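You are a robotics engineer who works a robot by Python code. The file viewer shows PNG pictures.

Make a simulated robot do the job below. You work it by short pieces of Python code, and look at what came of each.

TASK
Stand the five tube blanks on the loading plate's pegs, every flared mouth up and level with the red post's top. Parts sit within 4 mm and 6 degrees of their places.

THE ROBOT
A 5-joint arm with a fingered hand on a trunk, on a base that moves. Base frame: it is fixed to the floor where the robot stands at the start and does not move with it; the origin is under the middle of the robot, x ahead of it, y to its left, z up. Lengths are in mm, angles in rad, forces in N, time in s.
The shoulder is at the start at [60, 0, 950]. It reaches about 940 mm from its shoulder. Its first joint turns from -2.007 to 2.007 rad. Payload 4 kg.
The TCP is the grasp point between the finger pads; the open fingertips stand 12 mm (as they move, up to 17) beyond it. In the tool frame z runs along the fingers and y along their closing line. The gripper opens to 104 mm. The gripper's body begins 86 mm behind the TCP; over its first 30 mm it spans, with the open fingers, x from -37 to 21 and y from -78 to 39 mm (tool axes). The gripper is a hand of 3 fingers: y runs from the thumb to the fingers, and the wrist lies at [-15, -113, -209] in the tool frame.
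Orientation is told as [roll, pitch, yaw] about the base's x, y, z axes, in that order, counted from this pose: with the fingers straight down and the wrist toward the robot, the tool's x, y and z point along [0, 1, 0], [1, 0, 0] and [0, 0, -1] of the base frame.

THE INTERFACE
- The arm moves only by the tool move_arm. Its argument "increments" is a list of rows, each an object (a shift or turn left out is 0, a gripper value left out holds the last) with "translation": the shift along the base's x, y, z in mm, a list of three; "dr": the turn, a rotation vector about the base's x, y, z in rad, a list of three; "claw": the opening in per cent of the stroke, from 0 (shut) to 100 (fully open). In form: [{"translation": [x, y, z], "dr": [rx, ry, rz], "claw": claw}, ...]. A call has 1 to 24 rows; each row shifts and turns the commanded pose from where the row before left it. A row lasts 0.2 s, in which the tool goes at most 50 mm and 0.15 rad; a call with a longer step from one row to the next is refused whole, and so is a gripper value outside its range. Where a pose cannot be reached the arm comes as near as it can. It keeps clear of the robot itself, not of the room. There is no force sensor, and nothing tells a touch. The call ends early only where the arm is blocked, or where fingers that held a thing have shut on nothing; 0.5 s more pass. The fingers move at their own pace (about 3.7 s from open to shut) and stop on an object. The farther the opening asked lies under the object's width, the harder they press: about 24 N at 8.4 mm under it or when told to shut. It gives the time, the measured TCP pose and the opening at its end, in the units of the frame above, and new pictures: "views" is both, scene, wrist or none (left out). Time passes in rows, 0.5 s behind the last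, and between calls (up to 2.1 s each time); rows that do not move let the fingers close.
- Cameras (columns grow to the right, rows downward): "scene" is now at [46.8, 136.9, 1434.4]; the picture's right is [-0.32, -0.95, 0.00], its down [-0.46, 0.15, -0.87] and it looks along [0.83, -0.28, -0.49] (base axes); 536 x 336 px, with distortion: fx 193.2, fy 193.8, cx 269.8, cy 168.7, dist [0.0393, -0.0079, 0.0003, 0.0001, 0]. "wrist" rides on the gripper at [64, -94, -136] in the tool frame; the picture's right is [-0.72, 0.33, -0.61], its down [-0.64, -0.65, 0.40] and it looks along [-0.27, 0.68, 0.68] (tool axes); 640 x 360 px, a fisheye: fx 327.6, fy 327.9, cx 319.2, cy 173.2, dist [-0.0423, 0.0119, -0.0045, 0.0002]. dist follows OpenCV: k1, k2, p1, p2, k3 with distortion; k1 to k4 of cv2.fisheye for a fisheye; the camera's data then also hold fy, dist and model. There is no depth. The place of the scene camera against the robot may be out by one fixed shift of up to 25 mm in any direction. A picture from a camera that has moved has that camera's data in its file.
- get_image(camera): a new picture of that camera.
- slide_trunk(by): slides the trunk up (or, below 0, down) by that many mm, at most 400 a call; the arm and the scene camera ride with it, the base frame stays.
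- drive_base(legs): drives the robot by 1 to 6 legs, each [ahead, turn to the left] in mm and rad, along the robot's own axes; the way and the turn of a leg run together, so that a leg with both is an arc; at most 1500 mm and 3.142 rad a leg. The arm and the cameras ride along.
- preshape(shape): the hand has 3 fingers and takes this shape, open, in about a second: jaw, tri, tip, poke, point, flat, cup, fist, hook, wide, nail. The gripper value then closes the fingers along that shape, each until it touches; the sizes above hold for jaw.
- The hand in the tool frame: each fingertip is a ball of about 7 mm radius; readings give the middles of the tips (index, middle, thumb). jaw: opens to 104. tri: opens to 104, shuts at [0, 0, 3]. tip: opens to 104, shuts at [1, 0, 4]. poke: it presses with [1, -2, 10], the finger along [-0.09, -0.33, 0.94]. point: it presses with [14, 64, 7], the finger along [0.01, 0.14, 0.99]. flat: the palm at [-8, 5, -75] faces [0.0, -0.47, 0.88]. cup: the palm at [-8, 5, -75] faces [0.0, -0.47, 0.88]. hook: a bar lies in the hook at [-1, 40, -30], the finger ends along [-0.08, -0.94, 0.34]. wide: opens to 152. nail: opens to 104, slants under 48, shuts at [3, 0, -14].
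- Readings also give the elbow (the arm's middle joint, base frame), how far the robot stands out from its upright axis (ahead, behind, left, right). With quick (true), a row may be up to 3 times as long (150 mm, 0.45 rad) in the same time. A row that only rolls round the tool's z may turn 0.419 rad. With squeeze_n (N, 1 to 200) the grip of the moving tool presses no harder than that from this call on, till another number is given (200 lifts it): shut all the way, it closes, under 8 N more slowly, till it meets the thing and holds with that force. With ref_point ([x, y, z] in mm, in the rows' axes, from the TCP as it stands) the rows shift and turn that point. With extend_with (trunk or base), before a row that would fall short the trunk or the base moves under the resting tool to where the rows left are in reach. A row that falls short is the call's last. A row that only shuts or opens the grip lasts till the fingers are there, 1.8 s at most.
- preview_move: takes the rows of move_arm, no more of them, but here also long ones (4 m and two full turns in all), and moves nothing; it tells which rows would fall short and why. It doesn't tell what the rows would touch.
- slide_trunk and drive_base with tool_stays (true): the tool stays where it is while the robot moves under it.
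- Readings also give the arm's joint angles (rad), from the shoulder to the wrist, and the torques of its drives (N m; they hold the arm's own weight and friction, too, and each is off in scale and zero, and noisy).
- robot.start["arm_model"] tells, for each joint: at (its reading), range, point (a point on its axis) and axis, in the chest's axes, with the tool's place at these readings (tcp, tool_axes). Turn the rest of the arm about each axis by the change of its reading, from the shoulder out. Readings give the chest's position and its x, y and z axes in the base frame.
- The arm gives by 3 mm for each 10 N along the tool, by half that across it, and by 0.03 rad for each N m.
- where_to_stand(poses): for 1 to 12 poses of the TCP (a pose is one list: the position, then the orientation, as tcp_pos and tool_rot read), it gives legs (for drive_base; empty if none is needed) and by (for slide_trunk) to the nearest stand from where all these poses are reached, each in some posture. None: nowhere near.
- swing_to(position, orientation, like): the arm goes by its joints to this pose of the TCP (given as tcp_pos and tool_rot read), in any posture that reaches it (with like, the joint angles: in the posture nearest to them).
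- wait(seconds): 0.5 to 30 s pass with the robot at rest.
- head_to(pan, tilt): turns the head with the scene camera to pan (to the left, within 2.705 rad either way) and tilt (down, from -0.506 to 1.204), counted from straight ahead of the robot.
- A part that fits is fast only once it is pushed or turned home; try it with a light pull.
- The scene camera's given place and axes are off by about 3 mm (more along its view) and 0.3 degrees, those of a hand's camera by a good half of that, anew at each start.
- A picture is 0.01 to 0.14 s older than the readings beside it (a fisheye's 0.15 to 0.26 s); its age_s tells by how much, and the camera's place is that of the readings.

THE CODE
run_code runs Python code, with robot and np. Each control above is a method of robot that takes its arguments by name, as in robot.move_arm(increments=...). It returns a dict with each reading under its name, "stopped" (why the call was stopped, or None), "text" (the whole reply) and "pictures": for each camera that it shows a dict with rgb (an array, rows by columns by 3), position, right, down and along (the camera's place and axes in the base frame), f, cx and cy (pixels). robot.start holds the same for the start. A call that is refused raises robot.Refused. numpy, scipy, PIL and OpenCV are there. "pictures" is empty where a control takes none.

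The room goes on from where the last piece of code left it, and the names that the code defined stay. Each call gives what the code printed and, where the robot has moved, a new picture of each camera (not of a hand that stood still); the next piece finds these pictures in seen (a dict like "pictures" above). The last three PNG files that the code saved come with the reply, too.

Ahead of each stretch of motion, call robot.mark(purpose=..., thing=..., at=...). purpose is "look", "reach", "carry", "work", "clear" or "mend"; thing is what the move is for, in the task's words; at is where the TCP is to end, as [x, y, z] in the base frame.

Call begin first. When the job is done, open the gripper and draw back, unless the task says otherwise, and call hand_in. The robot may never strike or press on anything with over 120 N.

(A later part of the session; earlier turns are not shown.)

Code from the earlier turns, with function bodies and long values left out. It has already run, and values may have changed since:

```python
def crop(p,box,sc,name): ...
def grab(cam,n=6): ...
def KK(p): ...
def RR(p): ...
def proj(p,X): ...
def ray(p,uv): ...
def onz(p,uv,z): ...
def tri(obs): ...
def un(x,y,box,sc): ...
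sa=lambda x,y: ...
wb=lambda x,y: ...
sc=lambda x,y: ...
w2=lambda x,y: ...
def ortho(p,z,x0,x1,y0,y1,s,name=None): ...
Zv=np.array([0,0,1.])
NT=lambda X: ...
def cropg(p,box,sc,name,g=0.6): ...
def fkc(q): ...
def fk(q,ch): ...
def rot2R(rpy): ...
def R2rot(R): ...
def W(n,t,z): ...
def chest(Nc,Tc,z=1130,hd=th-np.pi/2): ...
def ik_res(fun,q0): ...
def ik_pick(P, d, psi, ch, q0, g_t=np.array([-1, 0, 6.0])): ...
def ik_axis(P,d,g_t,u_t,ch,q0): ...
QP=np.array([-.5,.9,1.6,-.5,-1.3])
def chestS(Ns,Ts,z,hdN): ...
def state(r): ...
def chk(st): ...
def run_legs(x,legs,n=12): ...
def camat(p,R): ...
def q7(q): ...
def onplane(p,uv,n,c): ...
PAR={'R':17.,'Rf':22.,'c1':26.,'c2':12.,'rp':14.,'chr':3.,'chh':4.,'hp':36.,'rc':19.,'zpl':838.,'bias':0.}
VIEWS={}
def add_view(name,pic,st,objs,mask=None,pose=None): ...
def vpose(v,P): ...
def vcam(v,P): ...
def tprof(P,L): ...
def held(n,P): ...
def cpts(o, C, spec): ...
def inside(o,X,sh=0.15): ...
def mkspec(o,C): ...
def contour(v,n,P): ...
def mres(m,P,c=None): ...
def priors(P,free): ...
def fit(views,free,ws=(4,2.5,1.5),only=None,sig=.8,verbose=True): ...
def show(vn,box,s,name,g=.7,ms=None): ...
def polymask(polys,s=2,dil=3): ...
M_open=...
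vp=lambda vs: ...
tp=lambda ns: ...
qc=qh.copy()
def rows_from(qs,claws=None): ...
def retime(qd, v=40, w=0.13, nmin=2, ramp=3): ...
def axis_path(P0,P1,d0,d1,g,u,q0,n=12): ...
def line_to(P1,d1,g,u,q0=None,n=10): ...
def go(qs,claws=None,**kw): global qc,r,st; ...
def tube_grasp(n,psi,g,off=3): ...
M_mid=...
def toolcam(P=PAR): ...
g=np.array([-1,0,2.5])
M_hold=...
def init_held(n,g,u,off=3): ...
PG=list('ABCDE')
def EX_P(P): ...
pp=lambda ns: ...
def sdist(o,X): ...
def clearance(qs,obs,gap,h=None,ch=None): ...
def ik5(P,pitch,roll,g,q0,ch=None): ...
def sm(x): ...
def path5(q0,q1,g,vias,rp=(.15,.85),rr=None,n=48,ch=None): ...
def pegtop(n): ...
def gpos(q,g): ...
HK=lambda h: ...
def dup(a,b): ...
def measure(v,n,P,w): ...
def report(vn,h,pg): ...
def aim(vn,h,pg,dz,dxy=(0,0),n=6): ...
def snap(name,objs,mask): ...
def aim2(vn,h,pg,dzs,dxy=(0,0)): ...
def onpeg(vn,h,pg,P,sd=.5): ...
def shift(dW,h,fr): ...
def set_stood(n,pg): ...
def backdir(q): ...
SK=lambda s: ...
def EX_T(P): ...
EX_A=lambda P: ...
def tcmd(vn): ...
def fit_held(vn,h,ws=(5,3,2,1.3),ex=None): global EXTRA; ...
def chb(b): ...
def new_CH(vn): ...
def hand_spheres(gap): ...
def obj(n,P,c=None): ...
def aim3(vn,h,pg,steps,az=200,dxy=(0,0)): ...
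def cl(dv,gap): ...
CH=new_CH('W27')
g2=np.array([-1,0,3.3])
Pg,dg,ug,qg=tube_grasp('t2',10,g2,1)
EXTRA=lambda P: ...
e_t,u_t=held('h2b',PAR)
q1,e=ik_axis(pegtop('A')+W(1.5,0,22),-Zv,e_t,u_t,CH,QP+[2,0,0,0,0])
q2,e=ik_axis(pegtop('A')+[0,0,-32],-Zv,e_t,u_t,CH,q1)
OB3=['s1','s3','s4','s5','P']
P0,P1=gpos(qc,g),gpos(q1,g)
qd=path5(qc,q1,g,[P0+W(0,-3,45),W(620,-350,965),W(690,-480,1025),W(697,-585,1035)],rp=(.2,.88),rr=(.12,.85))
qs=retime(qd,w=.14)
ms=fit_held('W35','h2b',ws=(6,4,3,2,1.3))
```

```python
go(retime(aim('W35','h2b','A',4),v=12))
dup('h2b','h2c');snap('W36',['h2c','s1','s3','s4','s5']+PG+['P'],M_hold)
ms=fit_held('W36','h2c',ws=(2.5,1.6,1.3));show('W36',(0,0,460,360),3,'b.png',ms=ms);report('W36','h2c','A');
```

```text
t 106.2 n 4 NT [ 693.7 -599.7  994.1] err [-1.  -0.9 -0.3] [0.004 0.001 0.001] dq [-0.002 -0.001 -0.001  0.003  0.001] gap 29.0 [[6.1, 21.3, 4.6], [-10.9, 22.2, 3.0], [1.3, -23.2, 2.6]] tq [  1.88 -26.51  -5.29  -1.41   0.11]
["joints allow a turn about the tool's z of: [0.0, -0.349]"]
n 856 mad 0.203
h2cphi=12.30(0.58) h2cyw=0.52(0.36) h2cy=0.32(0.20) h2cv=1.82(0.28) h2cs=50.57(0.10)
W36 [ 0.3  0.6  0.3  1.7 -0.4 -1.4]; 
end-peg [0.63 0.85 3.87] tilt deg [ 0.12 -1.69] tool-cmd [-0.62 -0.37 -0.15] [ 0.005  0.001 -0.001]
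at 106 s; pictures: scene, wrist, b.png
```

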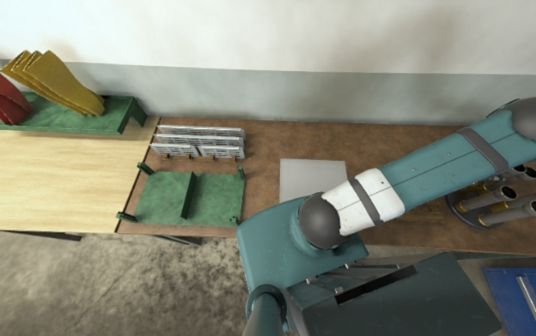

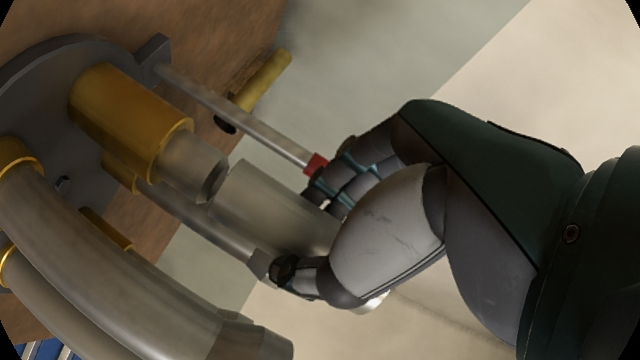

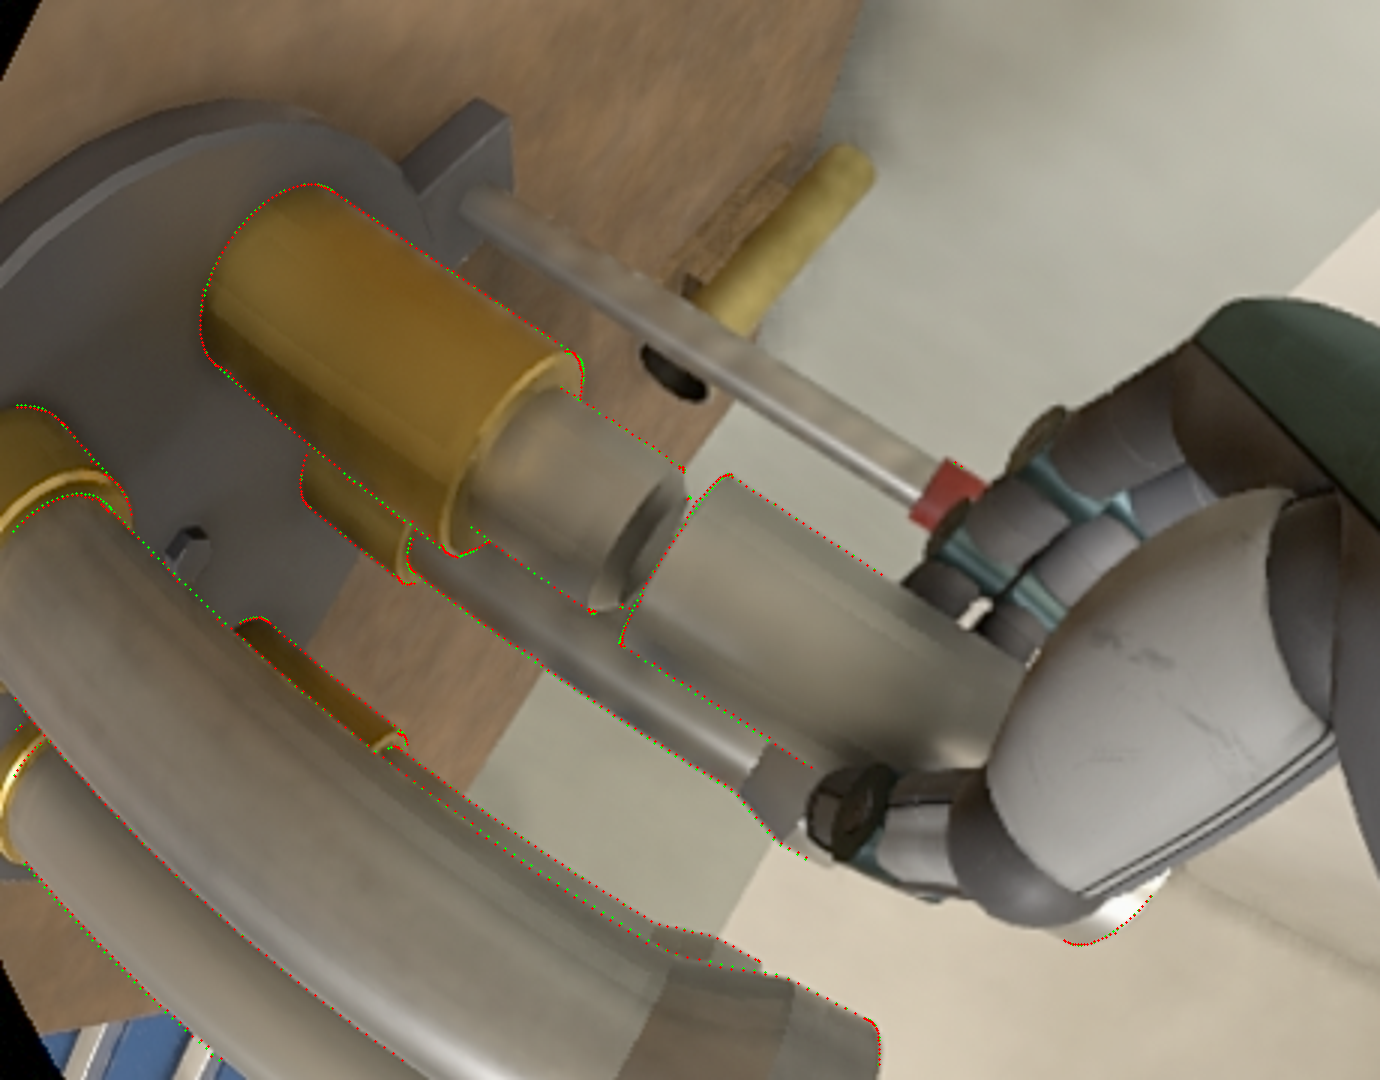

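```python
for k1,k2 in zip(HK('h2b'),HK('h2c')): PAR[k2]=(PAR[k1]+PAR[k2])/2
qs=aim2('W36','h2c','A',[1,-2,-6,-11,-17,-23,-28,-31]);clearance(qs,OB3,29)
go(qs)
dup('h2c','h2d');snap('W37',['h2d','s1','s3','s4','s5']+PG+['P'],M_hold)
ms=fit_held('W37','h2d',ws=(2,1.5,1.2));show('W37',(0,0,460,360),3,'b.png',ms=ms);report('W37','h2d','A');
set_stood('t2','A');SS=['s1','s2','s3','s4','s5']
P0=gpos(qc,g);b=backdir(qc)
# choose an end of the retreat from which all mouths and the post top are in sight
for Pe,dp in [(W(720,-470,1040),0),(W(720,-470,1070),.1),(W(715,-450,1090),.15),(W(700,-450,1110),.25)]:
    qe,e=ik5(Pe,qc[1:4].sum()+dp,qc[4],g,qc);c=camat(*fk(qe,CH)[:2])
    uv=proj(c,[W(PAR[n+'N'],PAR[n+'T'],1007) for n in 'ABCDEP']).round().astype(int)
    print(qe,round(e,2),uv.tolist(),[bool(M_mid[min(y,359),x]) for x,y in uv],proj(c,[W(PAR[n+'N'],PAR[n+'T'],840) for n in 'ADE']).round().tolist())
```

```text
8 clear: hand-s5 13@1, hand-P 29@0, hand-s1 42@0, hand-bench 76@7, hand-s3 78@0, hand-s4 92@0
t 108.1 n 8 NT [ 692.4 -599.3  959.1] err [-1.5 -1.  -0.5] [0.006 0.    0.   ] dq [-0.002 -0.001 -0.001  0.003  0.006] gap 28.5 [[6.1, 21.3, 4.6], [-10.9, 22.2, 3.0], [1.1, -21.5, 3.2]] tq [  3.49 -26.21  -3.82  -1.16   0.07]
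["joints allow a turn about the tool's z of: [0.0, -0.349]"]
n 803 mad 0.196
h2dphi=14.86(1.11) h2dyw=1.96(0.59) h2dy=1.00(0.21) h2dv=2.33(0.42) h2ds=50.33(0.29)
W37 [-0.1  0.3  0.6 -1.   0.8 -0.7]; 
end-peg [  0.67  -3.4  -29.97] tilt deg [-0.56  2.21] tool-cmd [-0.96 -1.04  0.4 ] [ 0.003  0.001 -0.001]
[ 1.421  0.679  2.211 -1.134 -1.449] 0.0 [[208, 284], [203, 293], [172, 347], [148, 388], [165, 357], [236, 240]] [False, False, False, False, False, False] [[73.0, 179.0], [22.0, 283.0], [18.0, 231.0]]
[ 1.421  0.534  2.218 -0.896 -1.449] 0.0 [[191, 270], [195, 285], [162, 338], [130, 372], [140, 335], [226, 232]] [False, False, False, False, False, False] [[73.0, 169.0], [22.0, 265.0], [19.0, 212.0]]
[ 1.41   0.421  2.278 -0.793 -1.449] 0.0 [[183, 263], [190, 280], [159, 330], [125, 358], [133, 319], [219, 230]] [False, False, False, False, False, False] [[80.0, 171.0], [30.0, 258.0], [29.0, 207.0]]
[ 1.433  0.316  2.261 -0.571 -1.449] 0.0 [[192, 244], [202, 267], [170, 315], [133, 337], [139, 293], [231, 217]] [False, False, False, False, False, False] [[100.0, 161.0], [50.0, 242.0], [50.0, 192.0]]
at 108 s; pictures: scene, wrist, b.png
```

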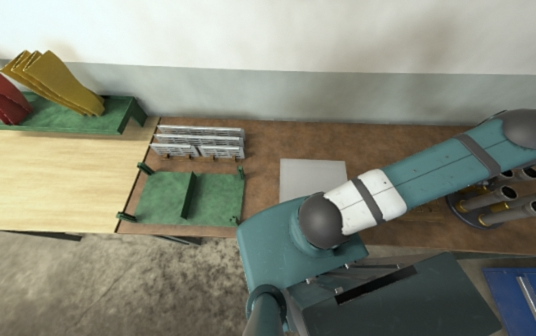

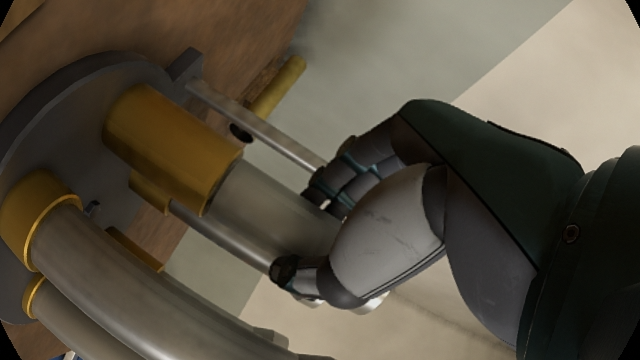

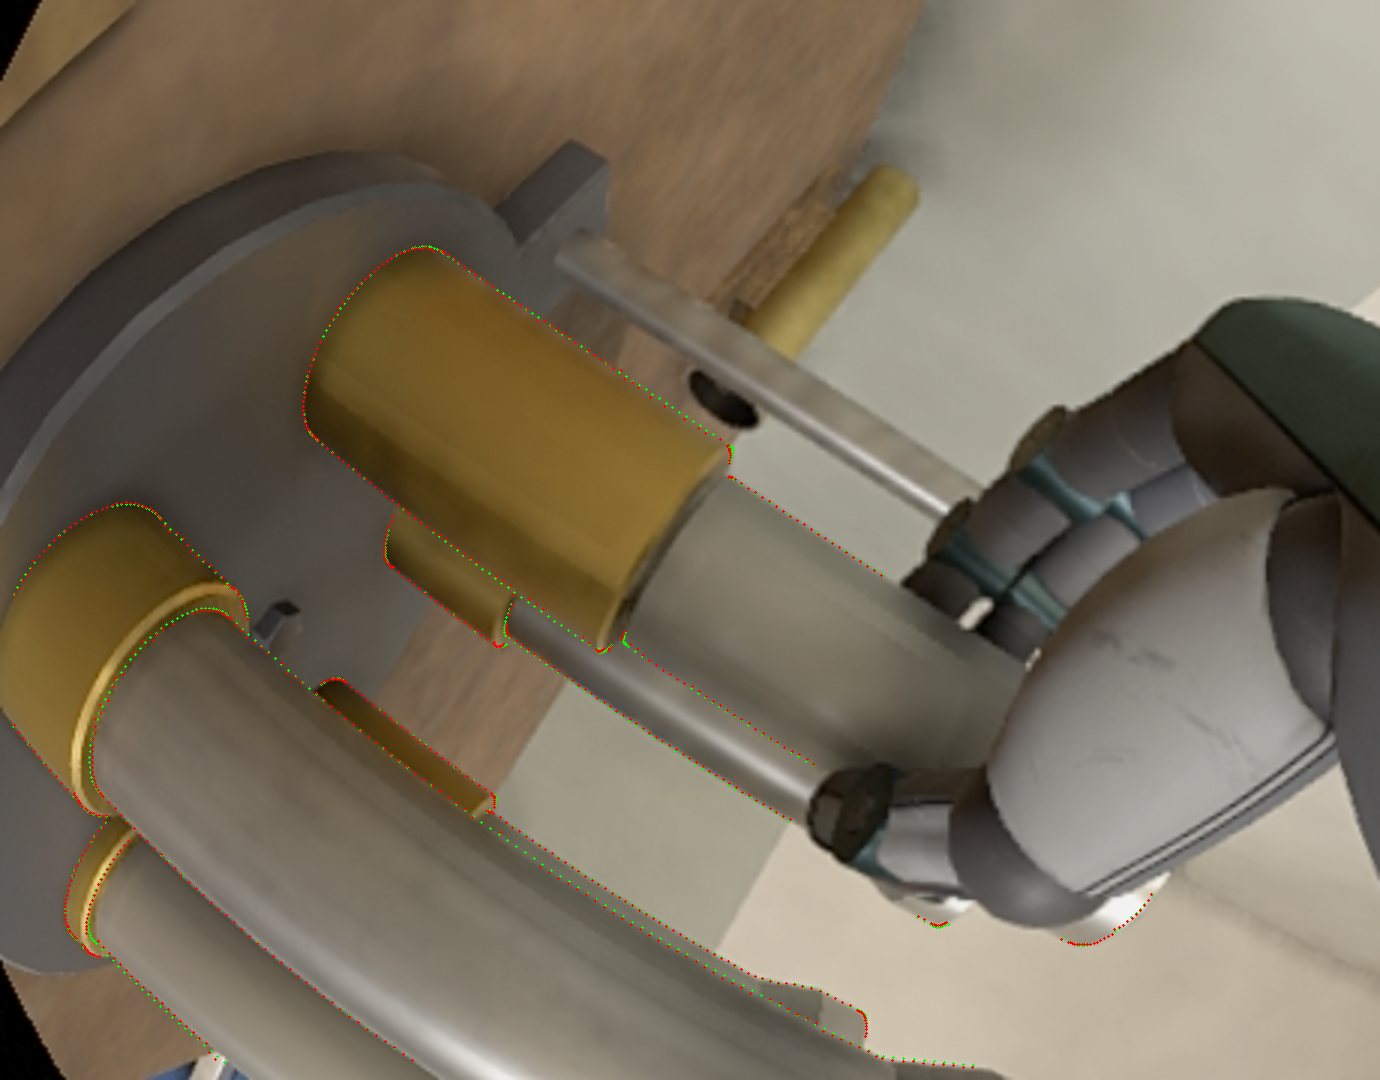

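```python
qe,e=ik5(W(700,-440,1105),qc[1:4].sum()+.22,qc[4],g,qc);assert e<.1
qd=path5(qc,qe,g,[P0+b*55+[0,0,6],P0+b*110+[0,0,50]],rp=(.25,1));clearance(qd,SS+['P'],52)
qs=list(retime(qd,v=32));far=[np.linalg.norm(gpos(q,g)-P0)>85 for q in qs]
clearance([q for q,f in zip(qs,far) if f],SS+['P'],104)
robot.mark(purpose="clear",thing="100 mm tube blank on its peg",at=fk(qe,CH)[0].round().tolist())
go([qc]+qs,[50]+[100 if f else None for f in far])
snap('W38',SS+PG+['P'],M_mid|M_open)
EXTRA=lambda P:[]
ms=fit(['W38'],vp(['W38']),ws=(4,2.5,1.5,1.2),only=PG+['P'])
show('W38',(0,90,300,360),4,'b.png');cropg(VIEWS['W38']['pic'],(0,90,300,360),4,'a.png',.7)
```

```text
49 clear: hand-s2 7@0, hand-s5 13@0, hand-P 24@0, hand-s1 48@0, hand-s3 75@0, hand-bench 76@0, hand-s4 96@0
7 clear: hand-s5 43@0, hand-s2 65@0, hand-P 88@0, hand-bench 114@0, hand-s3 122@0, hand-s1 133@0, hand-s4 168@0
t 111.5 n 11 NT [ 698.  -438.  1103.4] err [-2.3 -0.7 -1.6] [ 0.003 -0.005 -0.003] dq [-0.     0.005  0.001 -0.008  0.006] gap 101.7 [[6.3, 59.2, 2.4], [-12.1, 58.3, 3.6], [-0.2, -60.0, 2.2]] tq [  1.29 -16.18  -4.52  -0.86   0.24]
["joints allow a turn about the tool's z of: [0.0, -0.349]"]
n 233 mad 0.19

W38 [ 0.2  0.1 -0.5  1.3 -0.   0.3];
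at 112 s; pictures: scene, wrist, b.png, a.png
```

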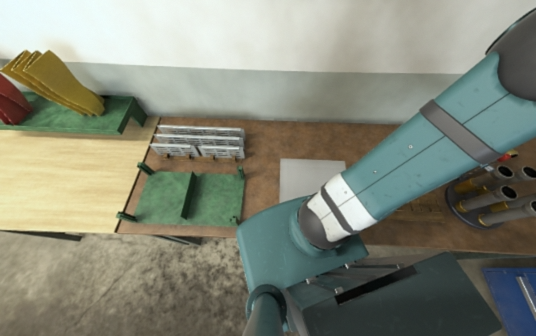

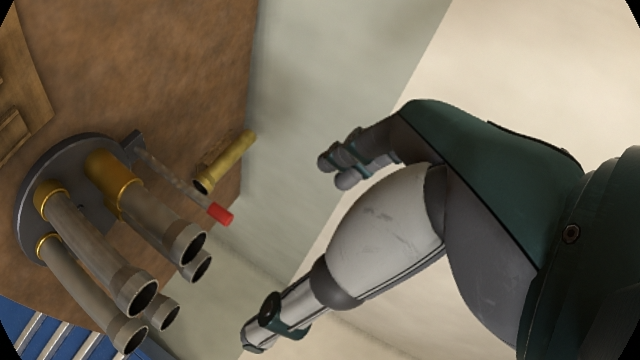

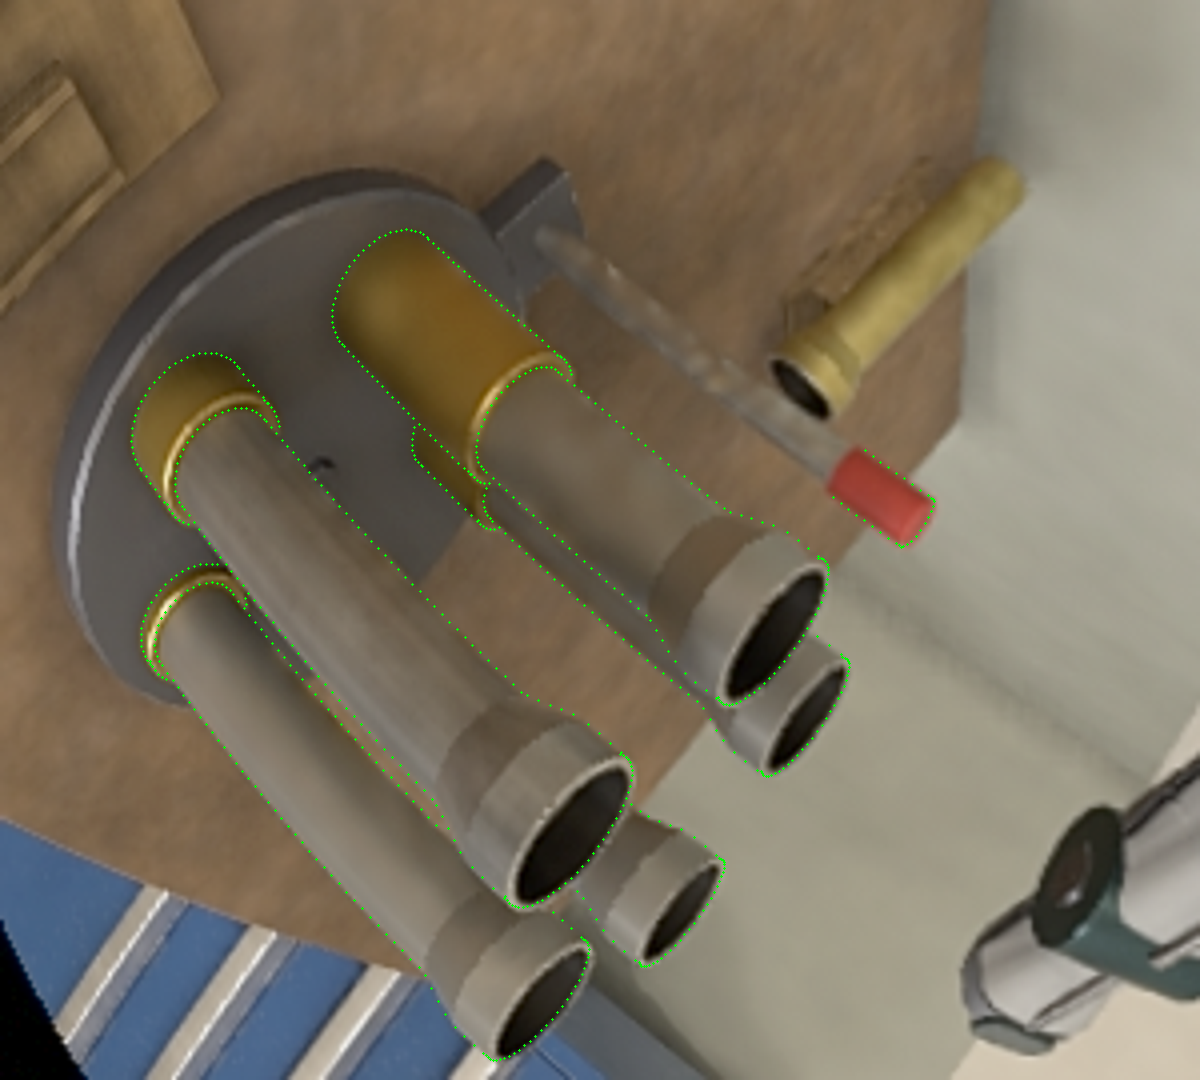

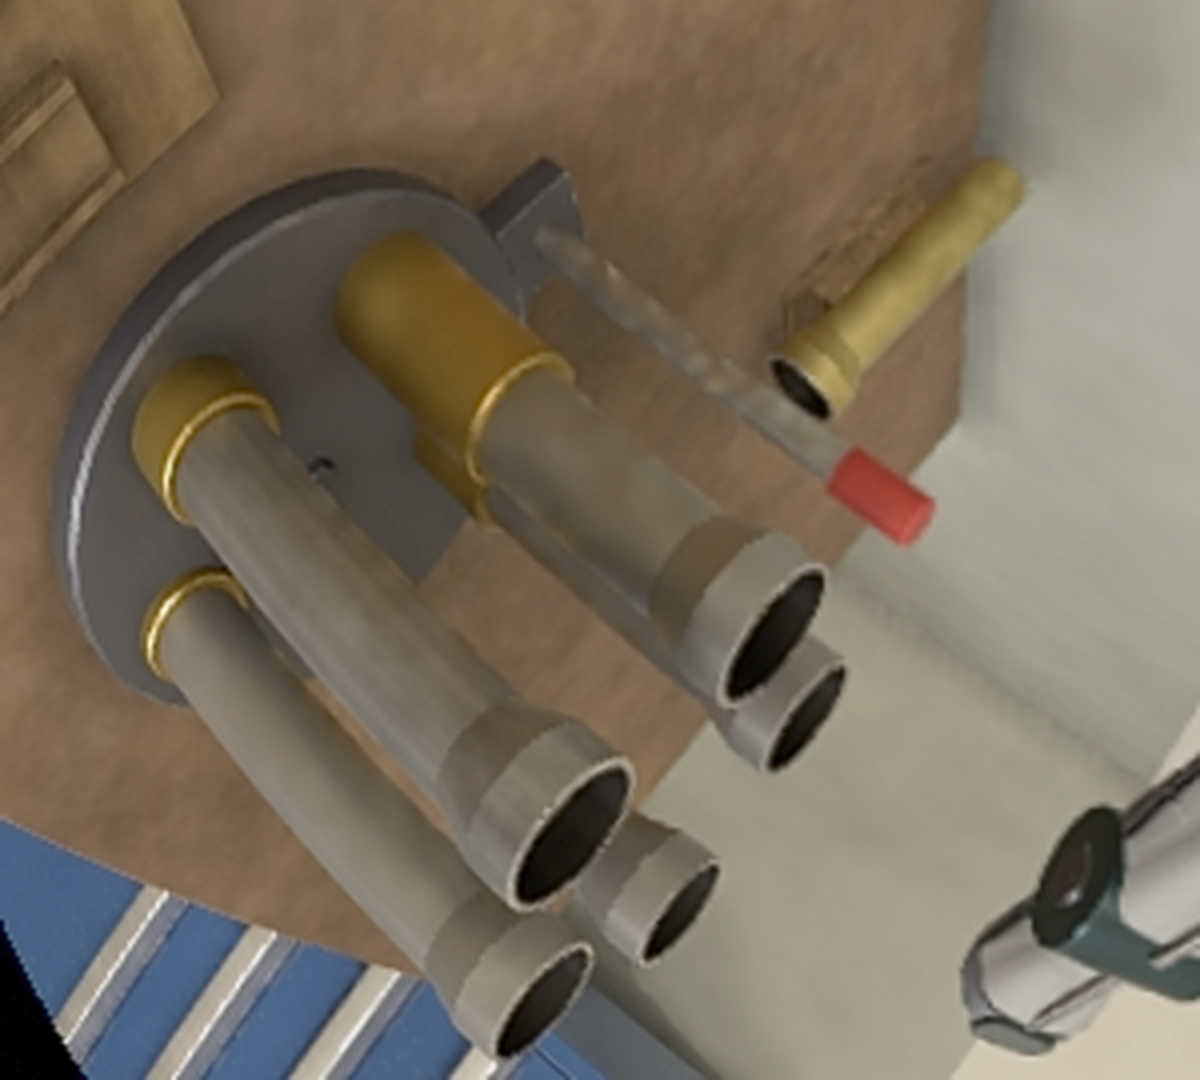

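```python
pairs=dict(s1='B',s2='A',s3='D',s4='C',s5='E')
EXTRA=lambda P:[(P[s+k]-P[pg+k])/1. for s,pg in pairs.items() for k in 'NT']
vs=['W26','W29','W32','W35','W38']
fit(vs,sum([SK(s) for s in SS],[])+vp(vs),ws=(1.5,1.2),verbose=False)
for s,pg in pairs.items():
    O,d,pr=obj(s,PAR)[:3];top=O+d*pr[-1,0]
    print(s,pg,'mouth-post %.1f'%(top[2]-PAR['Pz']),'lean %.2f'%np.degrees(np.arccos(d[2])),'off %.1f'%np.linalg.norm((O-pegtop(pg))[:2]))
c=vcam(VIEWS['W38'],PAR)
for pg,q in dict(A=(775,634),B=(808,717),C=(682,912),D=(543,1002),E=(573,833),P=(917,523)).items():
    d=ray(c,un(*q,(0,90),4));t=((pegtop(pg)-c['position'])[:2]@d[:2])/(d[:2]@d[:2]);X=c['position']+t*d;print(pg,X[2].round(1),np.linalg.norm((X-pegtop(pg))[:2]).round(1))
```

```text
s1 B mouth-post 0.3 lean 0.12 off 0.5
s2 A mouth-post 0.2 lean 0.69 off 0.5
s3 D mouth-post -0.4 lean 1.15 off 1.8
s4 C mouth-post 0.8 lean 0.48 off 0.4
s5 E mouth-post 0.3 lean 0.19 off 0.1
A 1008.1 0.1
B 1008.1 0.8
C 1008.2 0.1
D 1008.0 0.3
E 1007.9 0.6
P 1007.4 0.2
at 112 s; pictures: none, as the robot has not moved
```

Request:
hand_in()

```text
Handed in.
```

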